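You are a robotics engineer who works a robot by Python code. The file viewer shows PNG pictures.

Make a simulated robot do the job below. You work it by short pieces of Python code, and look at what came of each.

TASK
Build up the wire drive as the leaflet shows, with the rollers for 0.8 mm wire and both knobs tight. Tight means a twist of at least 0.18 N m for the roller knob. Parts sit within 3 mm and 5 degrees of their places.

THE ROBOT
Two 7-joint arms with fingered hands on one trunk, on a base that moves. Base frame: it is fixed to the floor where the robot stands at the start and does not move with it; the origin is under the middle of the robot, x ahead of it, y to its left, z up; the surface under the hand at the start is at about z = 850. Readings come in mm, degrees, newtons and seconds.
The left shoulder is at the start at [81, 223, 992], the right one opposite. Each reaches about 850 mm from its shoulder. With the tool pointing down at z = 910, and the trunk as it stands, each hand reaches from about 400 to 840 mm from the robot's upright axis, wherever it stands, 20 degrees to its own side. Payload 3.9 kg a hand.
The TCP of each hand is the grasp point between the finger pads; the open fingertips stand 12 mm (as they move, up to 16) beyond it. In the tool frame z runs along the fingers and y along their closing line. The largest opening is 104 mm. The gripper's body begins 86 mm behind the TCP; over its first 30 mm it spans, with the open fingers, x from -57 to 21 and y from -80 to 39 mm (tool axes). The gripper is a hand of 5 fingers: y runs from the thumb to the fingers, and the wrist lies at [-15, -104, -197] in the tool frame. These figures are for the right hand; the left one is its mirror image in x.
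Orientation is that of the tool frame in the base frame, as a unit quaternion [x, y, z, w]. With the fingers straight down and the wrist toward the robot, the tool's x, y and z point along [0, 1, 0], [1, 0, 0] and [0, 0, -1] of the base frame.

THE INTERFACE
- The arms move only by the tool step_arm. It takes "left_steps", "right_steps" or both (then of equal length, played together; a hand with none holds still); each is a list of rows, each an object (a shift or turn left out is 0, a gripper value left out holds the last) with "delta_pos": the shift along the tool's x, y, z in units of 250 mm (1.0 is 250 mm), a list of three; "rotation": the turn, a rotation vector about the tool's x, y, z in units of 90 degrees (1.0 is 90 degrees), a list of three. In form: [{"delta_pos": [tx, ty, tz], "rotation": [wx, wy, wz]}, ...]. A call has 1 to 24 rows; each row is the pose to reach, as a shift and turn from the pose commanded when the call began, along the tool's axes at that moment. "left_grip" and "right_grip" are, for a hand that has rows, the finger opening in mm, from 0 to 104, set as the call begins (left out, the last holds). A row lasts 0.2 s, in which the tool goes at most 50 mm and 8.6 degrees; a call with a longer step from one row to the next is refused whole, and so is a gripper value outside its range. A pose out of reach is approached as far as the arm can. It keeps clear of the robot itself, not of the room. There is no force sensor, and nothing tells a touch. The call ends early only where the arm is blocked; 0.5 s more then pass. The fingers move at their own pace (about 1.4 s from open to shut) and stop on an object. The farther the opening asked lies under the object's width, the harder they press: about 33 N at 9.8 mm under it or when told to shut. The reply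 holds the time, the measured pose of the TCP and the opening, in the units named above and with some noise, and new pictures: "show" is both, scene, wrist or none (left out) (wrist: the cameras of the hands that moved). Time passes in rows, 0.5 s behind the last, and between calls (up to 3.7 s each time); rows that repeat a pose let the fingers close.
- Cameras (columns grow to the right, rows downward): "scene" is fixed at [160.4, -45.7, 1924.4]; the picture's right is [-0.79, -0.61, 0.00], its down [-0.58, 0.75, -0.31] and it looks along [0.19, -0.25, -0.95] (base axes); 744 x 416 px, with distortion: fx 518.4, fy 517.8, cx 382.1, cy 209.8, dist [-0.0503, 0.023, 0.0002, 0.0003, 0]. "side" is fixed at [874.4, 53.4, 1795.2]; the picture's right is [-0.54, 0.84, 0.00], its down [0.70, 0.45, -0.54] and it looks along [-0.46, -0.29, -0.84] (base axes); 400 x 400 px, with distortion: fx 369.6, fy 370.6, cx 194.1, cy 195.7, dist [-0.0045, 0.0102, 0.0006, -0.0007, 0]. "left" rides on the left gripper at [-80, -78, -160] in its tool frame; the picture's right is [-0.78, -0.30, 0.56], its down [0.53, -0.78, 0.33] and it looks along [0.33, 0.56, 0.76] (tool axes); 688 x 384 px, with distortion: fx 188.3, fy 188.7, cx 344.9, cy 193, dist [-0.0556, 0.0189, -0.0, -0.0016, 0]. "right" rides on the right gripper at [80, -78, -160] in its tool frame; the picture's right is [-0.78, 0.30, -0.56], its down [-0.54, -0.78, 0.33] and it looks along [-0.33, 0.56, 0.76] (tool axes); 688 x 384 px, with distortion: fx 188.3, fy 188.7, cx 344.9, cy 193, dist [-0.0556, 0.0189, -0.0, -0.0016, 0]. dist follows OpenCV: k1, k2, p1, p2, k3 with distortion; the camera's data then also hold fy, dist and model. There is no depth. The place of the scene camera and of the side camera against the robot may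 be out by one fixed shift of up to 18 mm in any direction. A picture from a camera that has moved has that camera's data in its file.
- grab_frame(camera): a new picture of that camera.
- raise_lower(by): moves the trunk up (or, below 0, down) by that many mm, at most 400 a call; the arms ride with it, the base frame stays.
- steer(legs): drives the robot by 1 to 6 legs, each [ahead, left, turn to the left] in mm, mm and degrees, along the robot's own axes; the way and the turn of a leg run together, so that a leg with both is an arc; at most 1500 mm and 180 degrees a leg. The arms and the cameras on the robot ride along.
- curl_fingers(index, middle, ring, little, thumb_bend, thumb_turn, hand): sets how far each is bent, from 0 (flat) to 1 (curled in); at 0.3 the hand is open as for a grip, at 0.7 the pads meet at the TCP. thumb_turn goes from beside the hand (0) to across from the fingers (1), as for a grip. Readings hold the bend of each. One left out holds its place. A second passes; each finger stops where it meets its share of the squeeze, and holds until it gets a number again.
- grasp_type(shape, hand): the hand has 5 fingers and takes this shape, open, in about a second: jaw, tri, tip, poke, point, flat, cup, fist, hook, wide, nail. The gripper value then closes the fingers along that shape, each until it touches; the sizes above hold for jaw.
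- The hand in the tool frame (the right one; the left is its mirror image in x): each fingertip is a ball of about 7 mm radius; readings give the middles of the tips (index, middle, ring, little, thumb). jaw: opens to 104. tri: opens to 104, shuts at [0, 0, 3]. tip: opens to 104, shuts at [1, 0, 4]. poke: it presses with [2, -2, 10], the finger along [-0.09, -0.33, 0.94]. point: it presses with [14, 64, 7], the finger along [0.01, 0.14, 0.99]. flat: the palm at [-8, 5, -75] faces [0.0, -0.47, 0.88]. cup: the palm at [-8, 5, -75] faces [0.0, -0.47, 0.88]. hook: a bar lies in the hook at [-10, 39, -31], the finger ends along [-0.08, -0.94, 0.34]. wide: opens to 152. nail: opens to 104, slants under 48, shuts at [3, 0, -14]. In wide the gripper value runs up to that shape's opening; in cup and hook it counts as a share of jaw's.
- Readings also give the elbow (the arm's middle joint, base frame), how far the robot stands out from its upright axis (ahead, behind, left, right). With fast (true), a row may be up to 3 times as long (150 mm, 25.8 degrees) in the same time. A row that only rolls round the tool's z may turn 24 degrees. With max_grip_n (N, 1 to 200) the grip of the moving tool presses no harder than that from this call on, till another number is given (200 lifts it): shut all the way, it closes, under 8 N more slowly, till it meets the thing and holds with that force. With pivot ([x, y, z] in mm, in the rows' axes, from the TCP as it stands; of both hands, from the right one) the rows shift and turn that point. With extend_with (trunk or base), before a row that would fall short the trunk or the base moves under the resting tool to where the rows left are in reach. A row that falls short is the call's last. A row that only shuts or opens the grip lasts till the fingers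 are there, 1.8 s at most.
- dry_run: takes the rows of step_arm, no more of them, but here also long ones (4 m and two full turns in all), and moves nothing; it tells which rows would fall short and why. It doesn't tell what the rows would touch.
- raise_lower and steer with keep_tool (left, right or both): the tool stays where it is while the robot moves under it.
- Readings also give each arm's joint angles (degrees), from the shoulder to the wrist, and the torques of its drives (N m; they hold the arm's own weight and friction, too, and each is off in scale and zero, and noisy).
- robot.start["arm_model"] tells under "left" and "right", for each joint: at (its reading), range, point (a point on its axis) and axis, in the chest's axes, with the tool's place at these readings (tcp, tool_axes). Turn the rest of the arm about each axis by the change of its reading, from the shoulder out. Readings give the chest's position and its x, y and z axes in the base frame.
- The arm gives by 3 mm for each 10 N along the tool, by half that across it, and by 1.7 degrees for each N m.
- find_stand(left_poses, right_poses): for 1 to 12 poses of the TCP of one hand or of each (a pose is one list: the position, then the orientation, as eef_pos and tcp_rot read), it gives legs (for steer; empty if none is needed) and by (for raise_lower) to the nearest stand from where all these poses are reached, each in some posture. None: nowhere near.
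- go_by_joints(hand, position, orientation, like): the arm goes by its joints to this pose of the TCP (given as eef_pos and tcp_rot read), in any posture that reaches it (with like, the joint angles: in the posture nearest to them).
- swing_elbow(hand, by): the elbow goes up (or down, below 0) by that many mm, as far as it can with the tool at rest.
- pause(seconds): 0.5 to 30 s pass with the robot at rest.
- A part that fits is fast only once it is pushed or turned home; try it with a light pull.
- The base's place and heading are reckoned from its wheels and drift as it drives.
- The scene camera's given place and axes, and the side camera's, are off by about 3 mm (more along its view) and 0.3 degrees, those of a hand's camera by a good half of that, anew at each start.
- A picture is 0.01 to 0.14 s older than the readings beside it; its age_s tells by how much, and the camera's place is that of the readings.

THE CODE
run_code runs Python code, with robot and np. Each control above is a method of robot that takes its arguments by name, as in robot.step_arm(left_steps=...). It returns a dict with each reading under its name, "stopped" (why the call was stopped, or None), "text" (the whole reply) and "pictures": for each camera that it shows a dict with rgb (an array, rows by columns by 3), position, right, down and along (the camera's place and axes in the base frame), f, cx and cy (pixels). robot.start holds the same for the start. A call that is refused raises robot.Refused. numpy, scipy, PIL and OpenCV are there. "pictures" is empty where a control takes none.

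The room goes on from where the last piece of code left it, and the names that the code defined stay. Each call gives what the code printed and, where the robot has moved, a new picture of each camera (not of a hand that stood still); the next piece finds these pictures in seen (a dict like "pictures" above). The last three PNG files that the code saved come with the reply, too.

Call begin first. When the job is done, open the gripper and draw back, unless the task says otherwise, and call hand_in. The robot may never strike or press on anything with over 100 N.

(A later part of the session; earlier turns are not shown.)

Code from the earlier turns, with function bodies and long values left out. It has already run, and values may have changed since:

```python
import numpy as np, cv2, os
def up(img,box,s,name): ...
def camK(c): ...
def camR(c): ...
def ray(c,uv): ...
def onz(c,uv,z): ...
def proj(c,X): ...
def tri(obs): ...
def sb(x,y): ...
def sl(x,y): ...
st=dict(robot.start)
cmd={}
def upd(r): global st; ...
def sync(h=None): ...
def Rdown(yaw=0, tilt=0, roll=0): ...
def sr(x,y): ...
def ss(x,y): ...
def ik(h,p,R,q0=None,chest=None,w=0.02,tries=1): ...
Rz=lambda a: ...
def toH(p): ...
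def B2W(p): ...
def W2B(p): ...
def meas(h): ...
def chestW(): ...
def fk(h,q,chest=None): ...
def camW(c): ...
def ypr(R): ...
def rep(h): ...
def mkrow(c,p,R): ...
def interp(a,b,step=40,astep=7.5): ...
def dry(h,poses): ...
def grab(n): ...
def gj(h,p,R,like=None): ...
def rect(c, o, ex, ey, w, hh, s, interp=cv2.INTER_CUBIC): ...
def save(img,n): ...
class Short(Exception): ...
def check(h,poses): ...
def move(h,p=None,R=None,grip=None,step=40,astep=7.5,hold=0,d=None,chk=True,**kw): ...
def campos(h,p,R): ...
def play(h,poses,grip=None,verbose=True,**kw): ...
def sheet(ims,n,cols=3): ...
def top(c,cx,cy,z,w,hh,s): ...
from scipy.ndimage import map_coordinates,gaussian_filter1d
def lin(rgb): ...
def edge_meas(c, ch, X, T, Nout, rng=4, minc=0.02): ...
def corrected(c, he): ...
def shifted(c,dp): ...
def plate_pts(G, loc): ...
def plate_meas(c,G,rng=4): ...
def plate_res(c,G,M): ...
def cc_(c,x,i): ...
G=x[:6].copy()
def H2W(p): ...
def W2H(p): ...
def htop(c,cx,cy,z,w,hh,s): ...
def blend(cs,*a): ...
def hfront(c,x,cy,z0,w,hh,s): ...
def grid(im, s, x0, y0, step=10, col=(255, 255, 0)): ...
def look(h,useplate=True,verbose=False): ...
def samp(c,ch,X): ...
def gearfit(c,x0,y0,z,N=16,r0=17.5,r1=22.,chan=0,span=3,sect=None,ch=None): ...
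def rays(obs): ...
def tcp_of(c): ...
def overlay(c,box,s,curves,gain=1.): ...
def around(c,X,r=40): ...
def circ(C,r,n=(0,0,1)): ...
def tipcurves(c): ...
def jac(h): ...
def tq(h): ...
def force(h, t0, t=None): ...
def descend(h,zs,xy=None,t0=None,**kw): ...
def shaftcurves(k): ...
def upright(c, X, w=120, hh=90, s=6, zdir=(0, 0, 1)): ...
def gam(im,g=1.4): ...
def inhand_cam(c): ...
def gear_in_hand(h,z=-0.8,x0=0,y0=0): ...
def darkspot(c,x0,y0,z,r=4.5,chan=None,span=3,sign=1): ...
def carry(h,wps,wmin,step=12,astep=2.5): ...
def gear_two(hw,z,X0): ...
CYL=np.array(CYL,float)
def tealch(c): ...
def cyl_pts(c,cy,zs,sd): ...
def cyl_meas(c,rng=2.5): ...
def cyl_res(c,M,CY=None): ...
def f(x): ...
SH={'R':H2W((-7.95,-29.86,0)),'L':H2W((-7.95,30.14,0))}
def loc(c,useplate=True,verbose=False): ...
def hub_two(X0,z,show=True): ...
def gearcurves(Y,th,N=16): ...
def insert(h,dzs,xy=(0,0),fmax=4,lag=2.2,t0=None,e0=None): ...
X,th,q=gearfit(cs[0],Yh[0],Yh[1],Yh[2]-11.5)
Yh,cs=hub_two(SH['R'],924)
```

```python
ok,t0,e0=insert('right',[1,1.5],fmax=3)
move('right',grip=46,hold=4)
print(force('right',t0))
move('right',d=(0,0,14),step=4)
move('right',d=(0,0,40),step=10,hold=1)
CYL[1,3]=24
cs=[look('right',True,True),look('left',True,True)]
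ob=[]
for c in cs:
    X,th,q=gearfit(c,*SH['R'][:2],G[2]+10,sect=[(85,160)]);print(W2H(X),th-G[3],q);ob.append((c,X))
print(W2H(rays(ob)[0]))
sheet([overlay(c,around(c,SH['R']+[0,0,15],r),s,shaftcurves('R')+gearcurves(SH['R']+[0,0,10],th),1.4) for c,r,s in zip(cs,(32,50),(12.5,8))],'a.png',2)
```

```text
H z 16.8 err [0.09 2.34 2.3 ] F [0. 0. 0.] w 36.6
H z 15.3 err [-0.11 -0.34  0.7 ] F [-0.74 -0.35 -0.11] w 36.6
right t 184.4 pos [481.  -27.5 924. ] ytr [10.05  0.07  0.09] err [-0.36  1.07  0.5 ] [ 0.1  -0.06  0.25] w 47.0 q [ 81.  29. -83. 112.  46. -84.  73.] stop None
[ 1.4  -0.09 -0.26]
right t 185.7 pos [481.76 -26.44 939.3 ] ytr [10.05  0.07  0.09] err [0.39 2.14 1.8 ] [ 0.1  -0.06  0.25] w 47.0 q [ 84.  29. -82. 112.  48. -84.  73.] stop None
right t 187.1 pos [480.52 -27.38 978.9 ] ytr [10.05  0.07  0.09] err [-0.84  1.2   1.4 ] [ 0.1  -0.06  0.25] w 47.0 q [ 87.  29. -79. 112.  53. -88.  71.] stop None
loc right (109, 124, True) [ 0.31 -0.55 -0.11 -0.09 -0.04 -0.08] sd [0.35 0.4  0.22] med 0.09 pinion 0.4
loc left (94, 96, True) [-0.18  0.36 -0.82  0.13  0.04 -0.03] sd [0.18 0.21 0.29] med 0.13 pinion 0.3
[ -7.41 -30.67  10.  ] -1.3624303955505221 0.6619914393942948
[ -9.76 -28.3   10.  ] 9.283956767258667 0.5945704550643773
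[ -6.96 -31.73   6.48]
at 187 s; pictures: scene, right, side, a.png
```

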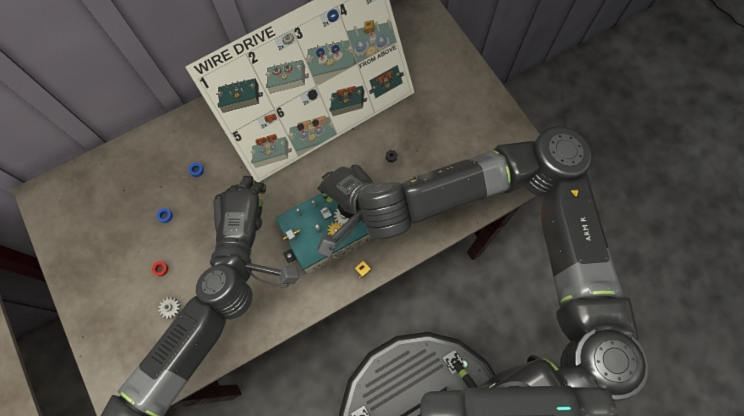

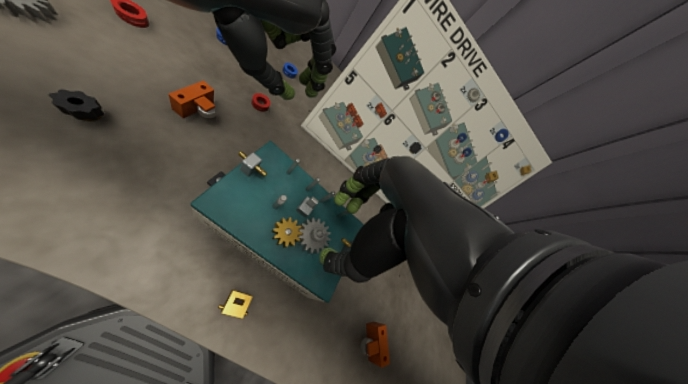

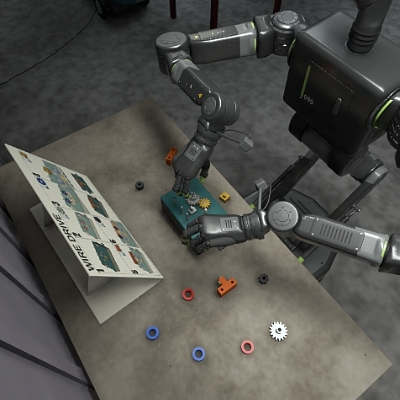

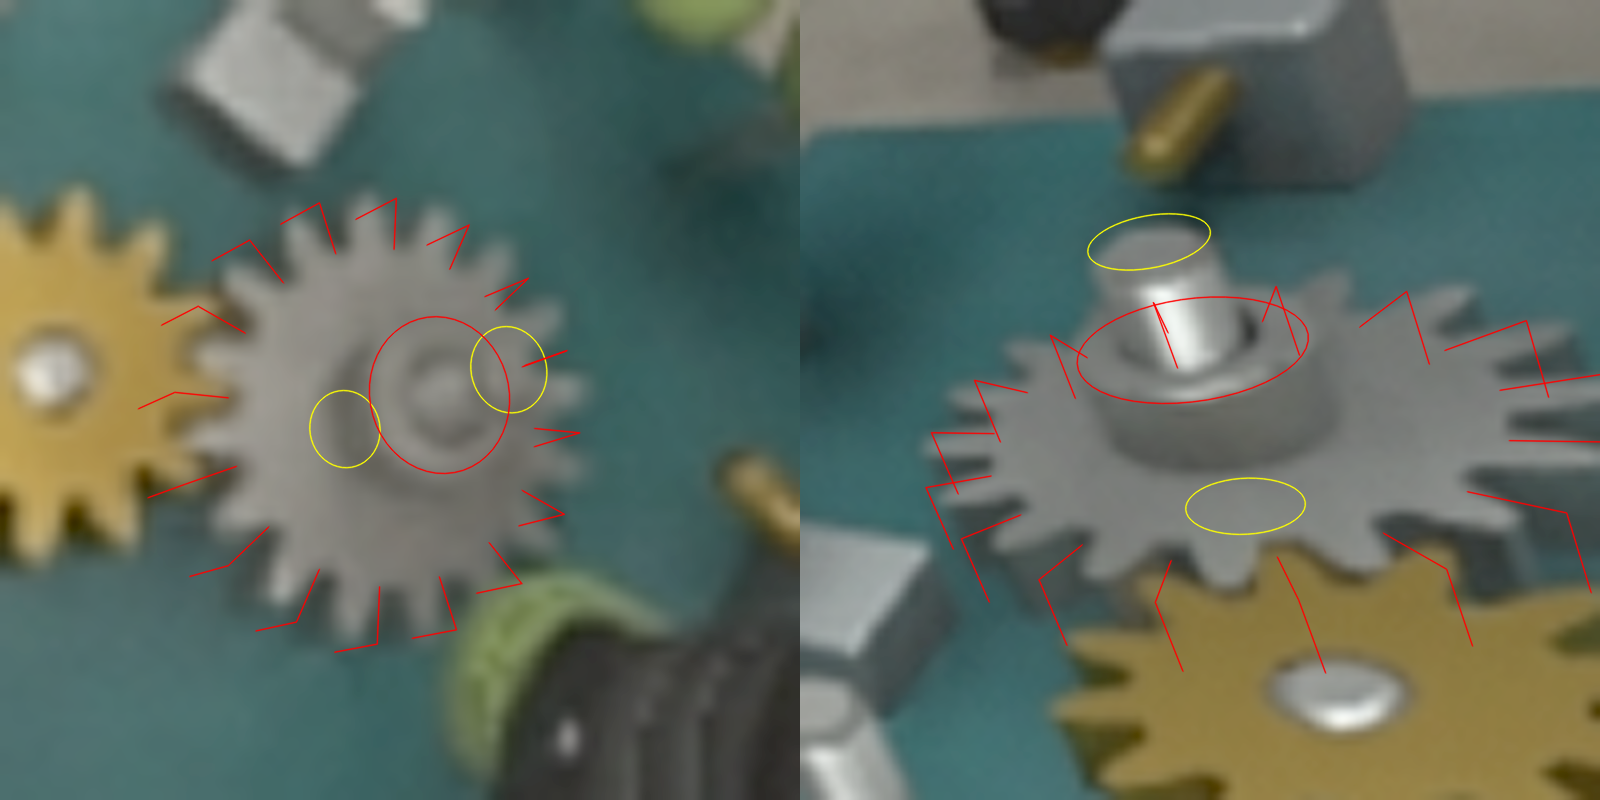

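```python
move('right',(490,-120,1010),Rdown(20,15),grip=10)
OBS={'right':((575,-101,990),Rdown(30,35)),'left':((575,105,990),Rdown(-30,35))}
move('right',*OBS['right'])
move('left',(540,220,1010),Rdown(-10,15),grip=56)
LVs=[]
for p,R in [((510,400,935),Rdown(0)),((530,370,935),Rdown(35)),((505,370,905),Rdown(0))]:
    move('left',p,R,hold=1);LVs.append(look('left',False))
ob=[]
for c in LVs:
    X,th,q=gearfit(c,506,370,862,span=6);print(X,th,q);ob.append((c,X))
print(rays(ob))
sheet([grid(top(c,506,370,862,70,70,7),7,405,541) for c in LVs],'a.png',3)
```

```text
right t 188.3 pos [ 489.45 -119.26 1012.  ] ytr [20.34 14.87  0.01] err [-0.55  0.74  2.  ] [-0.03  0.12  0.34] w 14.2 q [ 84.  53. -76. 126.  48. -68.  58.] stop None
right t 190.1 pos [574.01 -96.68 993.4 ] ytr [29.84 34.86 -0.07] err [-0.99  4.32  3.4 ] [-0.13  0.08 -0.16] w 10.2 q [ 72.  51. -75. 113.  25. -36.  56.] stop None
left t 191.9 pos [ 540.66  221.02 1011.  ] ytr [-10.08  14.81  -0.02] err [0.66 1.02 1.  ] [ 0.02  0.19 -0.08] w 54.5 q [ 102.   59.  -97.  116. -128.   56. -120.] stop None
left t 193.6 pos [512.14 402.04 934.3 ] ytr [-0.03 -0.06 -0.1 ] err [ 2.14  2.04 -0.7 ] [-0.1   0.06 -0.03] w 54.4 q [  95.   74.  -98.  102. -111.   52. -144.] stop None
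left t 194.9 pos [531.39 371.45 935.1 ] ytr [35.12  0.11 -0.5 ] err [1.39 1.45 0.1 ] [-0.35 -0.38  0.12] w 54.4 q [  93.   61.  -96.  103. -128.   77.  -97.] stop None
left t 197.2 pos [506.38 368.65 905.6 ] ytr [-0.13  0.03 -0.16] err [ 1.38 -1.35  0.6 ] [-0.16 -0.03 -0.13] w 54.4 q [  90.   72.  -97.  105. -119.   51. -136.] stop None
[503.95 370.93 862.  ] 10.356844784535134 0.6482710681296411
[504.77 371.2  862.  ] 10.312367697481568 0.5847555385364962
[503.88 371.31 862.  ] 10.550254807990097 0.6296145891629739
(array([504.5 , 371.63, 860.66]), array([0.41, 0.3 , 0.25]))
at 197 s; pictures: scene, right, left, side, a.png
```

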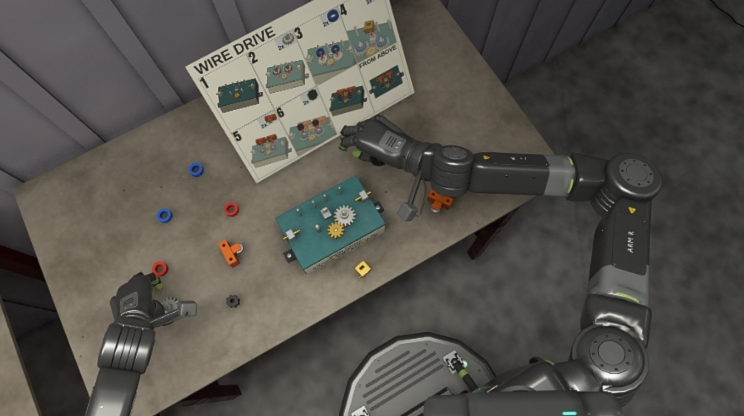

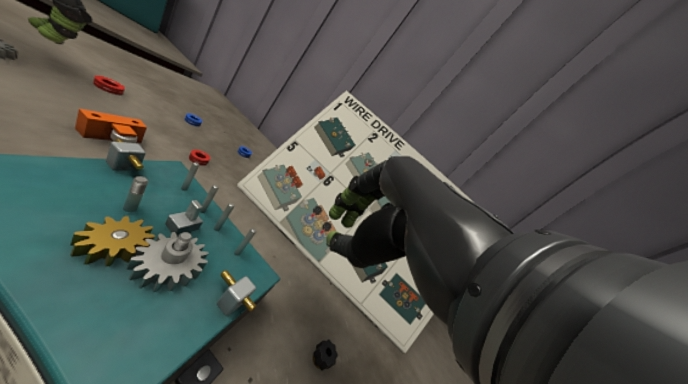

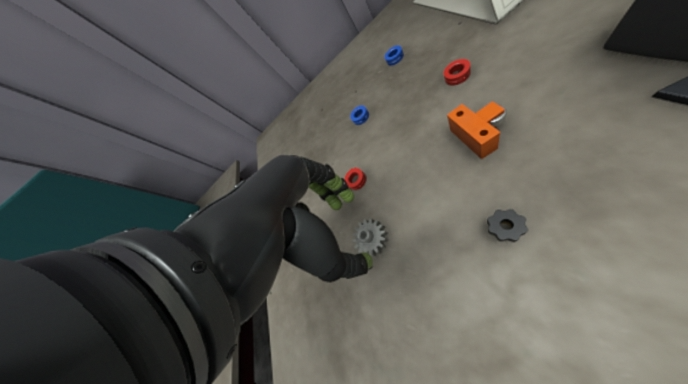

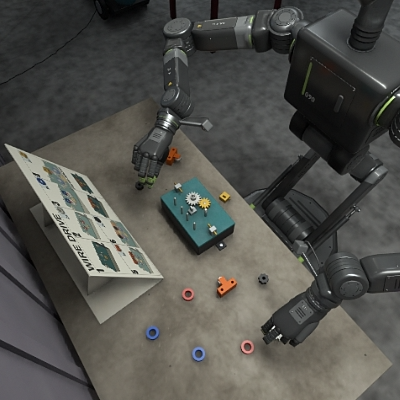

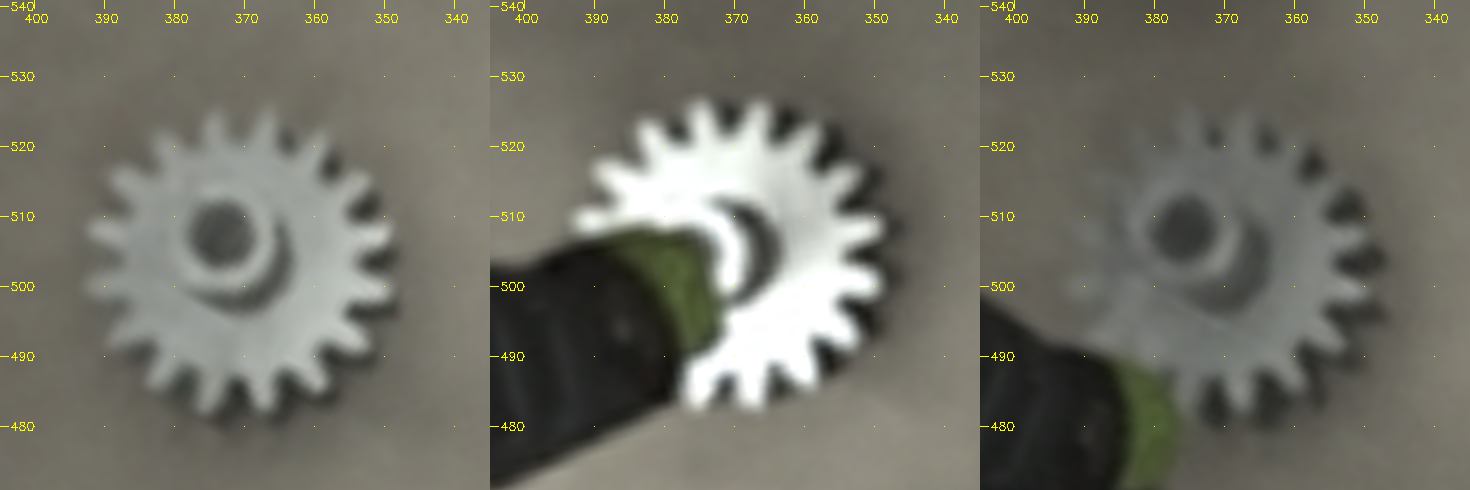

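```python
move('left',(503.8,371,878),Rdown(-0.85),step=8,hold=1)
c=look('left',False);X,th,q=gearfit(c,504.3,371.3,862);p,R=tcp_of(c);print(X,th,q,p)
move('left',d=(X[0]-p[0],X[1]-p[1],-8),step=6)
t0=descend('left',[867,865,863.5,862.5,861.5,860.5])
print(gear_in_hand('left',z=-0.2)[:3],st['left_fingertips'])
c=look('left',False)
save(overlay(c,(290,170,400,280),8,tipcurves(c),1.5),'a.png')
```

```text
left t 198.5 pos [504.62 369.77 877.7 ] ytr [-0.54  0.13 -0.22] err [ 0.82 -1.23 -0.3 ] [-0.22 -0.12  0.31] w 54.4 q [  88.   71. -100.  104. -122.   47. -134.] stop None
[504.57 371.08 862.  ] -10.884591143886265 0.5914804877234521 [505.91 368.75 877.77]
left t 199.4 pos [502.6  371.54 870.  ] ytr [-0.54  0.13 -0.22] err [ 0.14 -1.79  0.  ] [-0.22 -0.12  0.31] w 54.4 q [  87.   71. -100.  104. -123.   46. -133.] stop None
z 867 err [ 1.36 -1.08 -0.3 ] F [0. 0. 0.] w 54.4 [ 8.29  0.72  9.15 -0.11 -0.58 -0.63 -0.03]
z 865 err [ 1.19 -0.39 -1.2 ] F [ 0.27 -0.04 -0.4 ] w 54.4 [ 8.47  0.69  8.91 -0.18 -0.57 -0.64 -0.02]
z 863.5 err [ 1.46  0.26 -0.5 ] F [-0.99 -0.04  0.81] w 54.4 [ 8.34  1.74  9.04  0.23 -0.56 -0.6  -0.03]
z 862.5 err [ 1.44 -1.26  0.1 ] F [-0.07  0.01 -1.68] w 54.4 [ 7.65  0.81  8.36 -0.22 -0.48 -0.48 -0.01]
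z 861.5 err [ 1.18 -1.15  0.9 ] F [-0.85 -0.53 -2.14] w 55.1 [ 7.31  1.32  7.76  0.27 -0.36 -0.46 -0.03]
z 860.5 err [ 1.15 -0.84  1.7 ] F [-1.17  0.66 -3.47] w 55.3 [ 6.8   1.66  7.07 -0.44 -0.32 -0.12 -0.11]
(array([ 0.41, -0.69, -0.2 ]), np.float64(10.904497964492354), np.float64(0.608937042227004)) [[-9.6, 34.9, 3.7], [8.0, 35.1, 4.2], [24.8, -7.6, -56.1], [36.8, -9.1, -61.5], [0.1, -35.4, 3.5]]
at 202 s; pictures: scene, left, side, a.png
```

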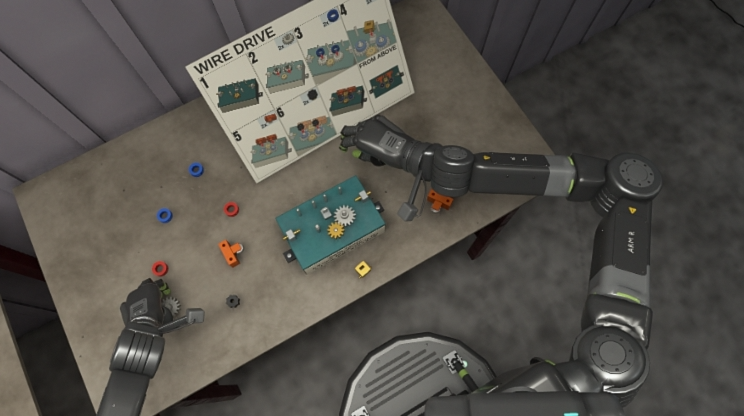

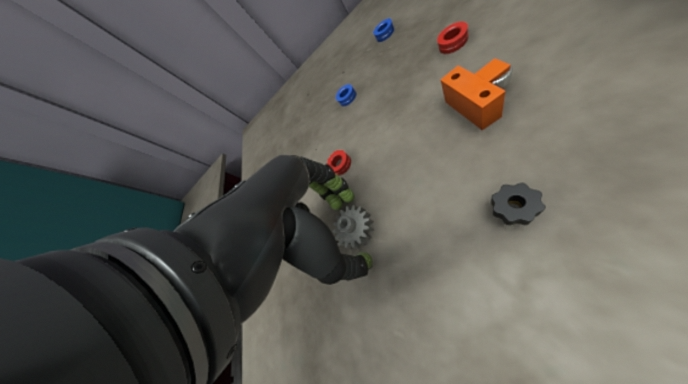

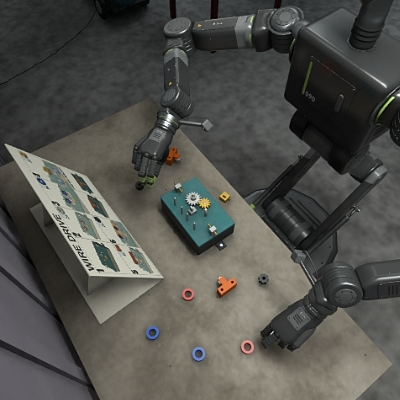

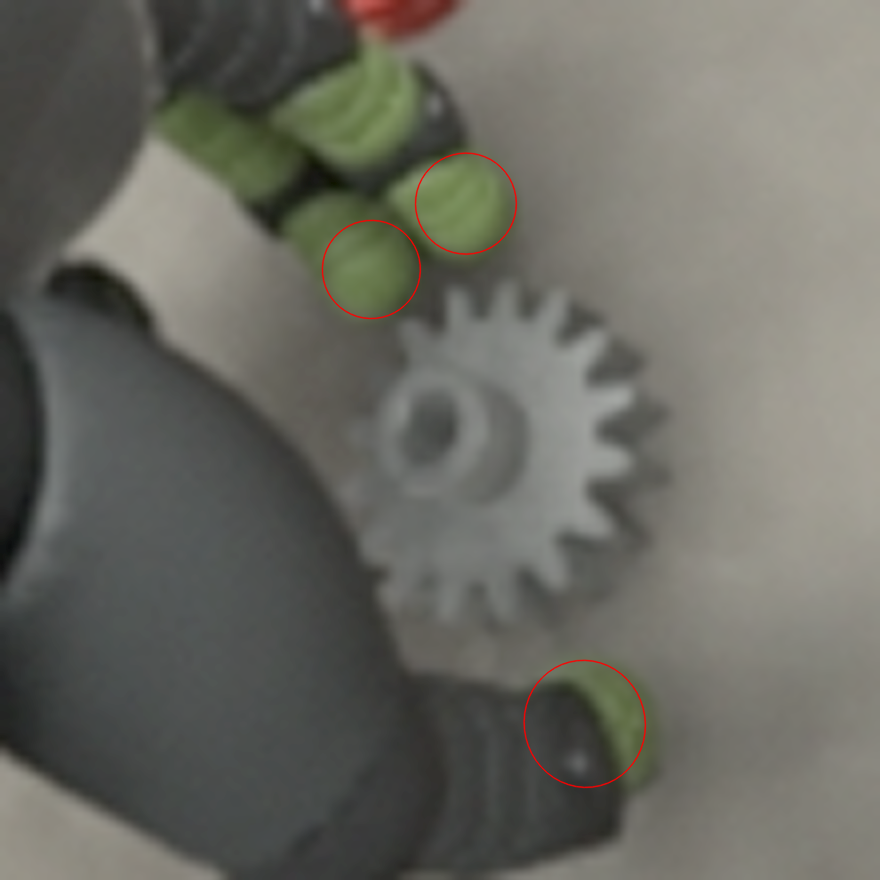

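```python
move('left',d=(.3,-.5,2.2),step=6,hold=1)
move('left',d=(0,0,-.3),step=6,hold=1)
move('left',grip=0,hold=4,max_grip_n=7)
print(gear_in_hand('left',z=-.4)[:3])
move('left',d=(0,0,4),step=2,hold=1)
a=gear_in_hand('left',z=-.4);print(a[:3]);upd(robot.pause(seconds=2));b=gear_in_hand('left',z=-.4);print(b[:3],st['left_width'])
assert st['left_width']>32 and np.linalg.norm(a[0]-b[0])<1 and np.linalg.norm(b[0][:2])<2
Rg=Rdown(-8.9)
carry('left',[((504,365,905),cmd['left'][1])],30,step=7)
carry('left',[((485,180,930),Rg),((482,135,966),Rg),((SH['L'][0]-1,SH['L'][1]+.5,963),Rg)],30)
upd(robot.pause(seconds=.5))
print(gear_in_hand('left',z=-.4)[:3])
def hub_two(X0,z):
    cs=[look('right',True,True),look('left',True,True)];ob=[]
    for c in cs:
        X,q=darkspot(c,X0[0],X0[1],z+10,4.5,span=4);ob.append((c,X));print('  ',X,round(q,2))
    Y,e=rays(ob);print('hub top H',W2H(Y),e)
    return Y,cs
def gearcurves(Y,th,N=16):
    a=np.radians(th+np.arange(N)*360/N);out=[]
    for t in a: out.append((np.array([Y+[r*np.cos(t),r*np.sin(t),z] for r,z in((17,0),(22.5,0),(22.5,-12))]),(255,0,0)))
    return out+[(circ(Y+[0,0,10],7.6),(255,0,0))]
Yh,cs=hub_two(SH['L'],961.5)
X,th,q=gearfit(cs[1],Yh[0],Yh[1],Yh[2]-10);print('teeth H',W2H(X),th-G[3],q,'tcp',W2H(tcp_of(cs[1])[0]),W2H(cmd['left'][0]))
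sheet([overlay(c,around(c,X-[0,0,5],r),s,shaftcurves('L')+gearcurves(X,th),1.4) for c,r,s in zip(cs,(57,40),(800/114,10))],'a.png',2)
```

```text
left t 203.1 pos [503.82 371.72 862.7 ] ytr [-0.54  0.29 -0.19] err [ 1.07 -1.11  0.  ] [-0.19 -0.28  0.31] w 56.0 q [  86.   71. -100.  103. -124.   45. -133.] stop None
left t 203.8 pos [503.82 372.25 862.8 ] ytr [-0.54  0.03 -0.16] err [ 1.06 -0.58  0.4 ] [-0.16 -0.03  0.31] w 55.6 q [  86.   71. -100.  103. -124.   45. -133.] stop None
left t 205.9 pos [503.69 372.31 862.3 ] ytr [-0.54 -0.03 -0.25] err [ 0.93 -0.52 -0.1 ] [-0.25  0.03  0.31] w 38.7 q [  86.   71. -100.  103. -124.   45. -133.] stop None
(array([-0.63, -0.06, -0.4 ]), np.float64(-10.208239679452456), np.float64(0.5601674200992778))
left t 207.1 pos [505.34 372.77 865.6 ] ytr [-0.54 -0.03 -0.25] err [ 2.58 -0.06 -0.8 ] [-0.25  0.03  0.31] w 38.8 q [  86.   71. -100.  104. -123.   45. -133.] stop None
(array([-1.19, -0.28, -0.4 ]), np.float64(-9.0195306109122), np.float64(0.5148893906787281))
(array([-1.11, -0.19, -0.4 ]), np.float64(-9.188774097174015), np.float64(0.5144017533679878)) 38.8
left t 210.7 pos [505.64 365.44 905.1 ] ytr [-0.54 -0.03 -0.25] err [1.64 0.44 0.1 ] [-0.25  0.03  0.31] w 35.3 q [  90.   71.  -98.  106. -119.   51. -135.] stop None
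left t 214.9 pos [487.46 180.5  928.1 ] ytr [-8.78  0.04 -0.16] err [ 2.46  0.5  -1.9 ] [-0.16 -0.02  0.12] w 35.4 q [  94.   52.  -98.  117. -126.   65. -114.] stop None
left t 216.3 pos [482.45 134.46 965.2 ] ytr [-8.78 -0.    0.  ] err [ 0.45 -0.54 -0.8 ] [0.   0.   0.12] w 33.6 q [  97.   45.  -95.  117. -122.   72. -110.] stop None
left t 218.7 pos [482.18  31.56 963.8 ] ytr [-8.78 -0.06 -0.1 ] err [ 0.92 -1.2   0.8 ] [-0.09  0.07  0.12] w 33.6 q [  96.   27.  -94.  110. -124.   78. -101.] stop None
(array([-1.62, -0.6 , -0.4 ]), np.float64(-9.515127003823649), np.float64(0.4768968918032204))
loc right (48, 66, True) [-0.18 -0.76  0.47 -0.03 -0.02  0.01] sd [0.24 0.27 0.28] med 0.1 pinion 0.3
loc left (104, 54, True) [-0.12  0.2  -0.38  0.04  0.02  0.  ] sd [0.32 0.32 0.2 ] med 0.06 pinion 0.3
   [483.41  32.15 971.5 ] 0.41
   [483.19  30.77 971.5 ] 0.35
hub top H [-8.01 27.97 64.85] [0.03 0.03]
teeth H [-9.14 28.49 54.85] 3.580595483239073 0.4824248833386901 tcp [-7.83 28.6  55.95] [-8.95 30.65 54.8 ]
at 219 s; pictures: scene, left, side, a.png
```

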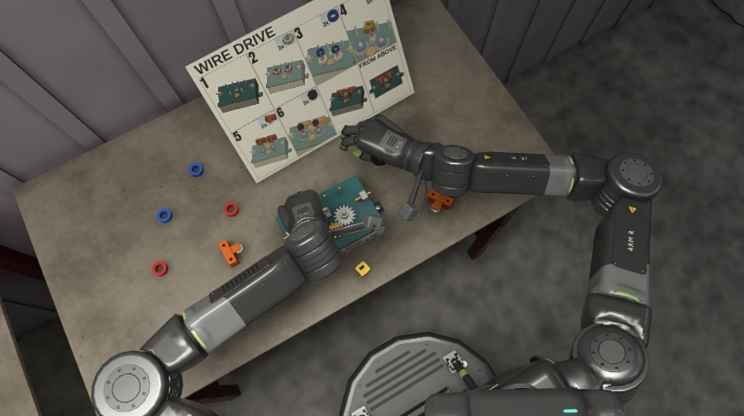

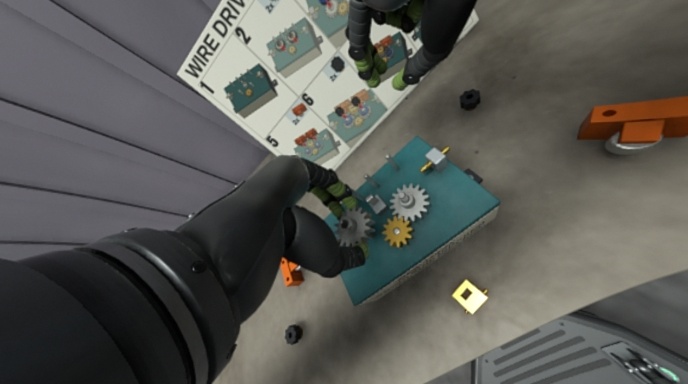

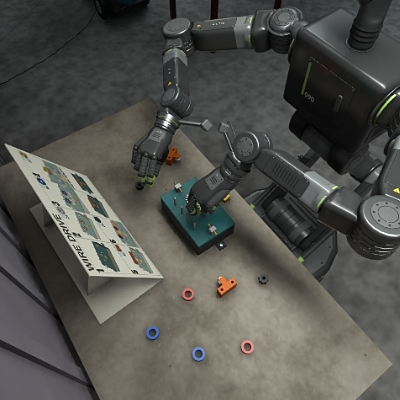

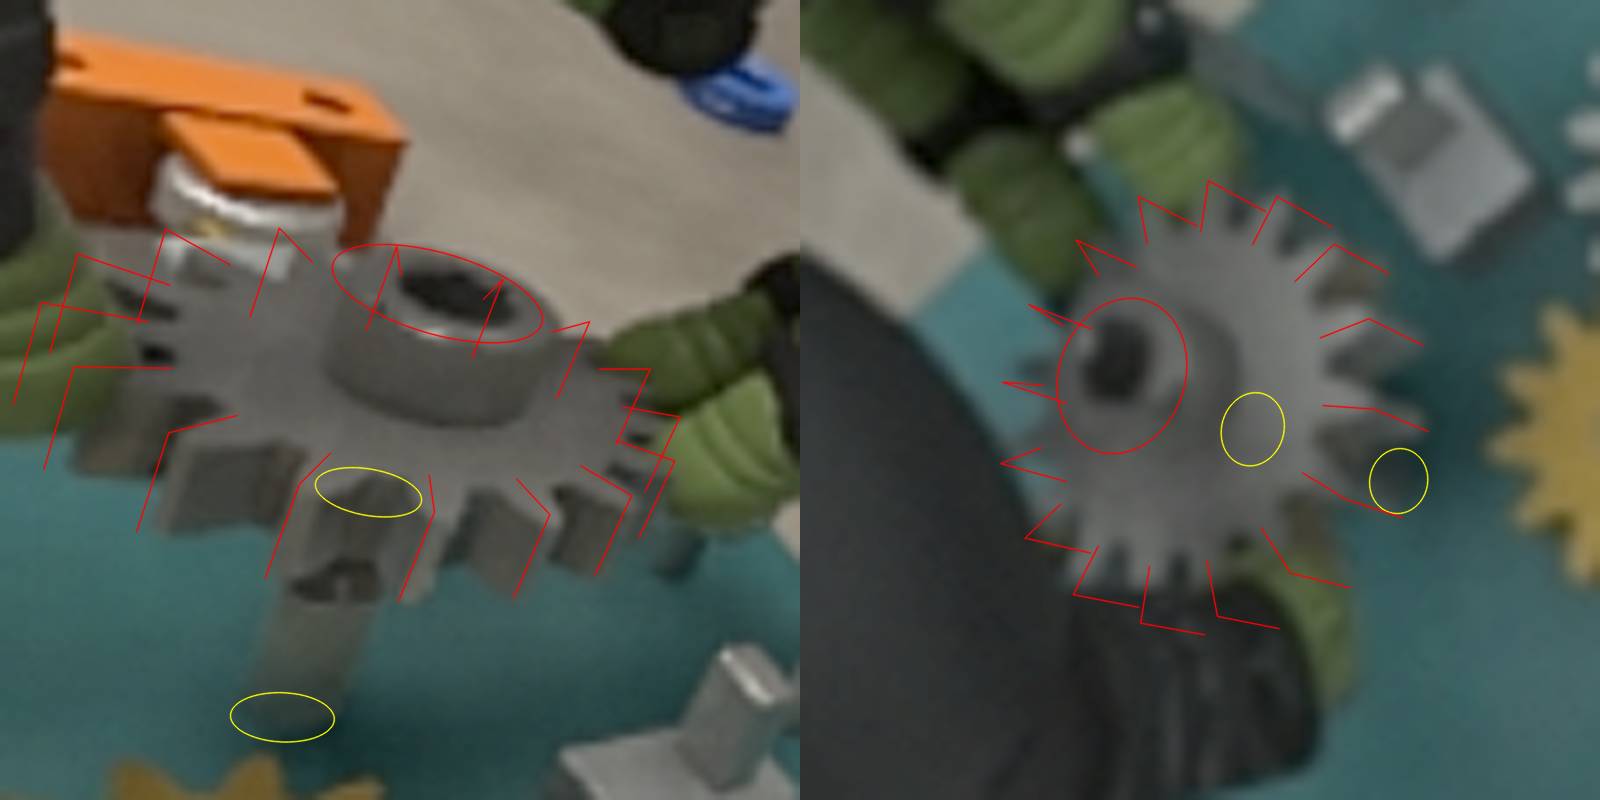

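```python
def gearphase(c,X,N=16,r0=17.5,r1=22,sect=None):
    im=lin(c['rgb']);ch=np.log(im[...,0]+.08);ph=np.arange(N*12)*2*np.pi/(N*12);rr=np.linspace(r0,r1,6)
    I=samp(c,ch,np.stack([X[0]+rr[:,None]*np.cos(ph),X[1]+rr[:,None]*np.sin(ph),np.full((6,len(ph)),X[2])],-1));I=I-gaussian_filter1d(I,6,axis=1,mode='wrap')
    a=(I*np.exp(1j*N*ph)).mean(0).reshape(8,-1).mean(1)
    return np.degrees(np.angle(a.sum()))/N-G[3],np.degrees(np.angle(a))/N-G[3],np.abs(a)*100
move('left',d=(0,2.1,-4.5),step=2,hold=1)
Yh,cs=hub_two(SH['L'],958)
X=Yh-[0,0,10];print(gearphase(cs[1],X),gearphase(cs[0],X));th=gearphase(cs[1],X)[0]+G[3]
sheet([overlay(c,around(c,X-[0,0,5],r),s,shaftcurves('L')+gearcurves(X,th),1.4) for c,r,s in zip(cs,(57,40),(800/114,10))],'a.png',2)
```

```text
left t 220.1 pos [480.69  33.87 959.2 ] ytr [-8.78 -0.06 -0.1 ] err [-0.57 -0.99  0.7 ] [-0.09  0.07  0.12] w 33.9 q [  96.   27.  -94.  111. -125.   77. -101.] stop None
loc right (51, 62, True) [ 0.2  -0.83  0.25 -0.   -0.03  0.14] sd [0.21 0.3  0.26] med 0.11 pinion 0.3
loc left (104, 66, True) [-1.33 -0.89 -0.64 -0.02  0.09 -0.04] sd [0.47 0.32 0.23] med 0.07 pinion 0.2
   [481.76  32.74 968.  ] 0.41
   [481.78  33.15 968.  ] 0.36
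hub top H [-8.1  31.23 59.32] [0.02 0.02]
(np.float64(1.84422315024729), array([-10.34,  -6.19,   4.67,   3.61,   2.06,   0.57,   0.16,   1.04]), array([ 3.99,  3.09, 12.87,  7.91,  9.27, 14.5 , 12.39,  6.19])) (np.float64(1.1162735617781931), array([ 5.39, -8.24, -3.67,  5.54,  4.95,  1.22, -0.95, -2.04]), array([ 5.02,  3.76,  7.96, 10.68, 10.92, 12.2 , 14.21,  9.49]))
at 220 s; pictures: scene, left, side, a.png
```

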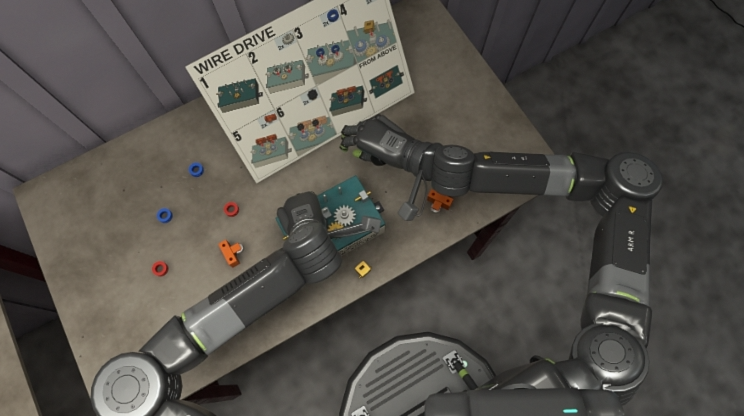

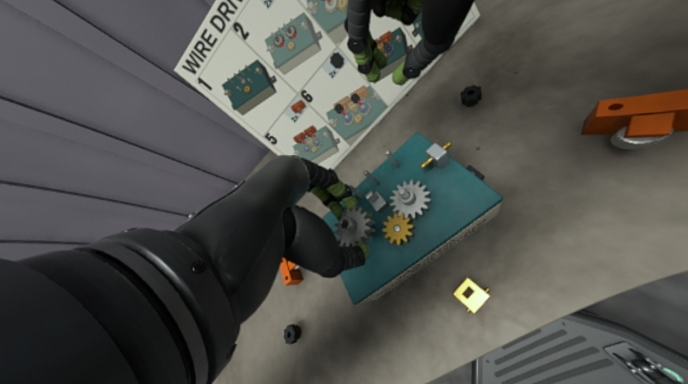

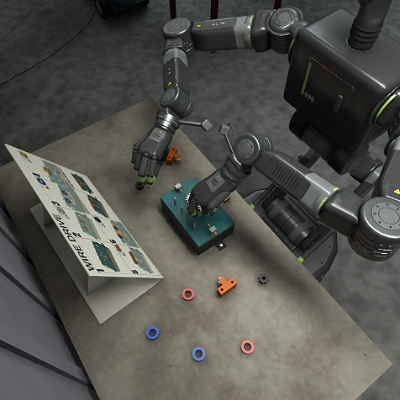

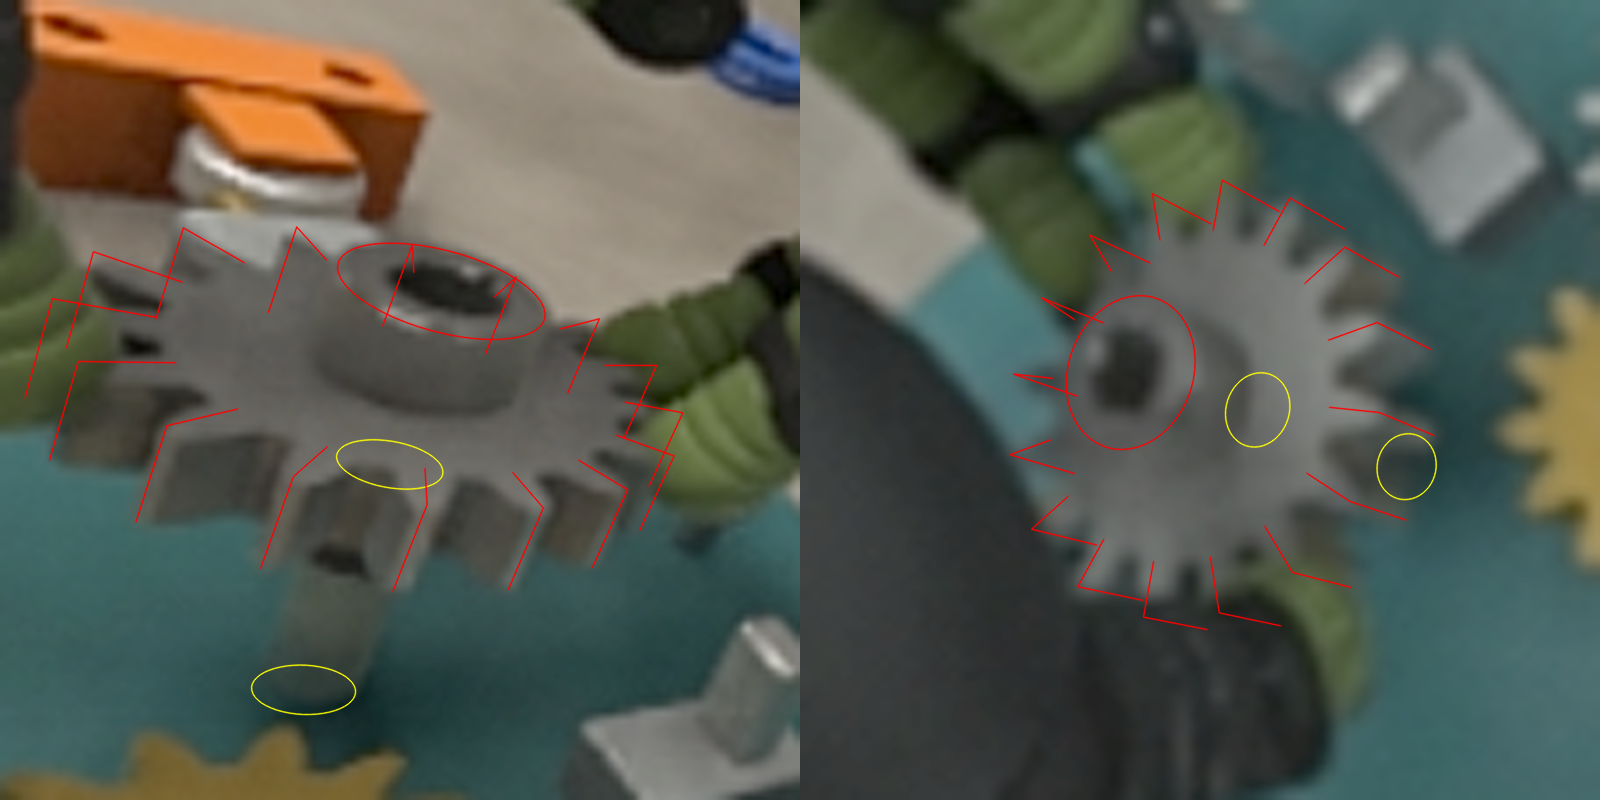

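```python
ok,t0,e0=insert('left',[.5,.5,1,1,1.5,1.5,2],xy=(.1,-.5),fmax=3)
Yh,cs=hub_two(SH['L'],950)
print(gear_in_hand('left',z=-.4)[:3])
sheet([gam(upright(c,SH['L']+[0,0,35],80,80,9)) for c in cs],'a.png',2)
```

```text
H z 49.8 err [-0.54 -0.55  1.2 ] F [0. 0. 0.] w 33.9
H z 49.3 err [ 0.32 -0.52 -0.2 ] F [-0.03  0.08  0.21] w 33.9
H z 48.3 err [ 2.06 -1.86 -0.4 ] F [-0.61  0.43  1.13] w 33.9
H z 47.3 err [ 1.93 -1.81  0.2 ] F [-1.04  1.03  1.45] w 33.9
H z 45.8 err [ 1.4  -1.05  0.4 ] F [-0.61  0.37  1.  ] w 34.2
H z 44.3 err [ 1.28 -0.23 -0.2 ] F [-0.53  0.97  1.4 ] w 34.6
H z 42.3 err [ 1.88 -1.18  0.  ] F [-0.92  1.15  1.61] w 34.7
loc right (47, 44, True) [-0.1  -0.67  0.35 -0.02 -0.01 -0.01] sd [0.24 0.27 0.29] med 0.07 pinion 0.3
loc left (102, 52, True) [-0.23  0.28  0.43  0.06  0.04 -0.02] sd [0.32 0.33 0.2 ] med 0.07 pinion 0.3
   [482.72  32.3  960.  ] 0.38
   [482.81  32.55 960.  ] 0.35
hub top H [-7.24 30.55 51.49] [0.03 0.03]
(array([-0.93, -1.44, -0.4 ]), np.float64(-9.170960135380653), np.float64(0.49461358715481063))
at 224 s; pictures: scene, left, side, a.png
```

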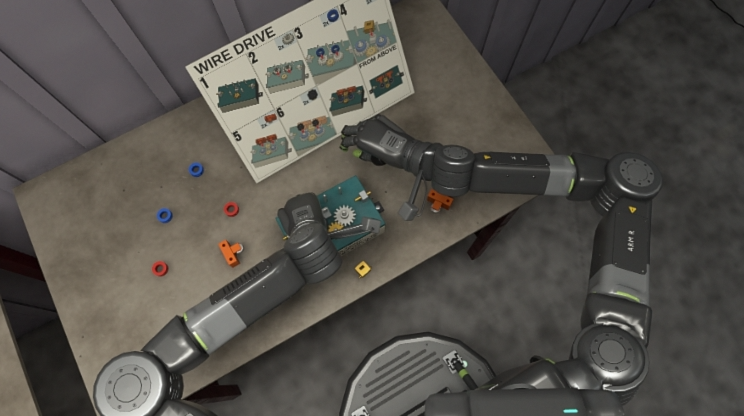

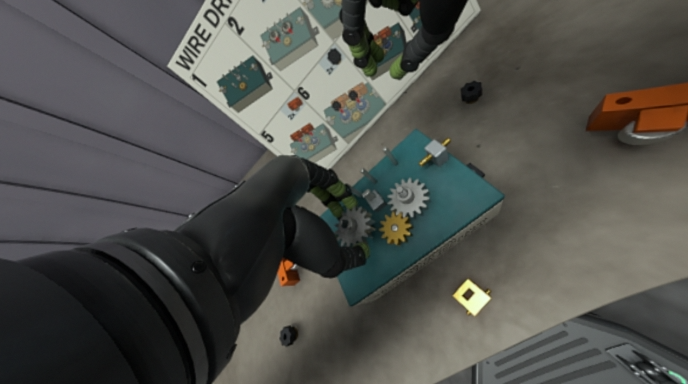

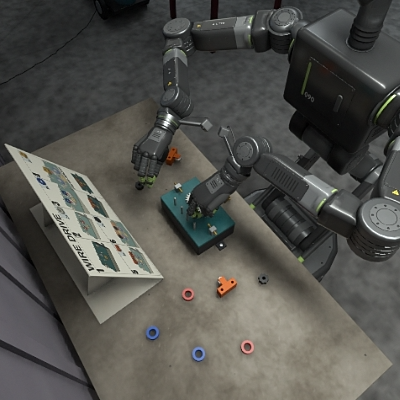

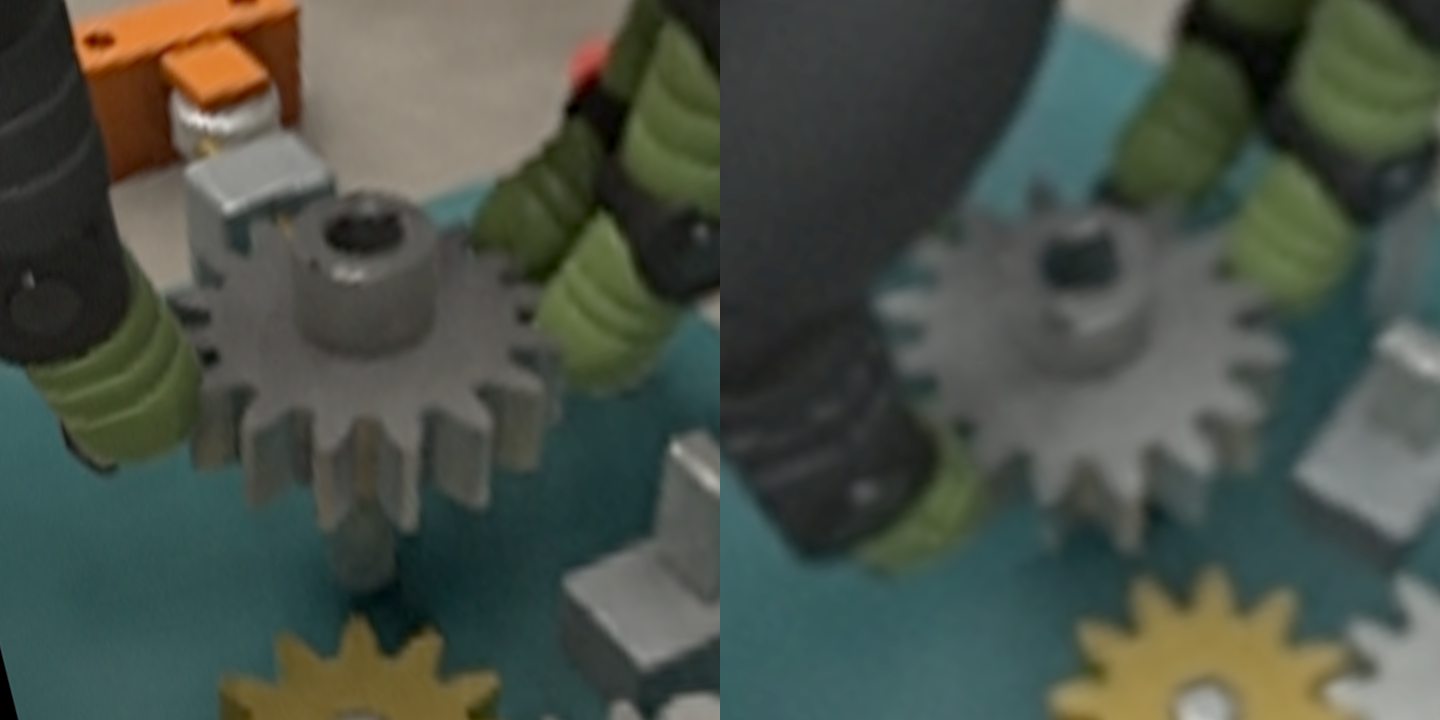

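```python
ok,t0,e0=insert('left',[2,2,3,3,3,2,2,2,2,2],xy=(-.5,-.3),fmax=3.5)
cs=[look('right',True,True),look('left',True,True)]
sheet([gam(upright(c,SH['L']+[5,-5,22],110,90,7)) for c in cs],'a.png',2)
```

```text
H z 40.3 err [0.2 0.5 1.5] F [0. 0. 0.] w 34.8
H z 38.3 err [ 1.84 -0.88  0.2 ] F [-0.58  0.41  0.54] w 34.8
H z 35.3 err [ 0.56 -0.65  0.3 ] F [ 0.47  0.01 -0.85] w 34.8
H z 32.3 err [ 2.75 -0.19  1.1 ] F [-0.7   0.86  0.75] w 35.1
H z 29.3 err [ 0.89 -0.41  1.1 ] F [-0.04 -0.17  0.45] w 35.1
H z 27.3 err [ 2.2  -0.95  0.2 ] F [0.35 0.77 0.76] w 35.2
H z 25.3 err [ 1.16 -1.59 -0.6 ] F [-0.72  0.81  1.06] w 35.2
H z 23.3 err [ 1.83 -1.1  -1.1 ] F [ 0.17 -0.34 -0.19] w 35.2
H z 21.3 err [ 2.   -1.25 -1.1 ] F [-0.21 -0.04  0.74] w 35.2
H z 19.3 err [ 1.06 -0.55 -0.3 ] F [0.19 0.63 0.13] w 35.2
loc right (63, 40, True) [ 0.14 -0.4   0.04 -0.04 -0.02  0.01] sd [0.2  0.24 0.27] med 0.07 pinion 0.1
loc left (98, 44, True) [-0.95  0.54  0.42  0.07  0.05  0.  ] sd [0.34 0.32 0.19] med 0.11 pinion 0.5
at 230 s; pictures: scene, left, side, a.png
```

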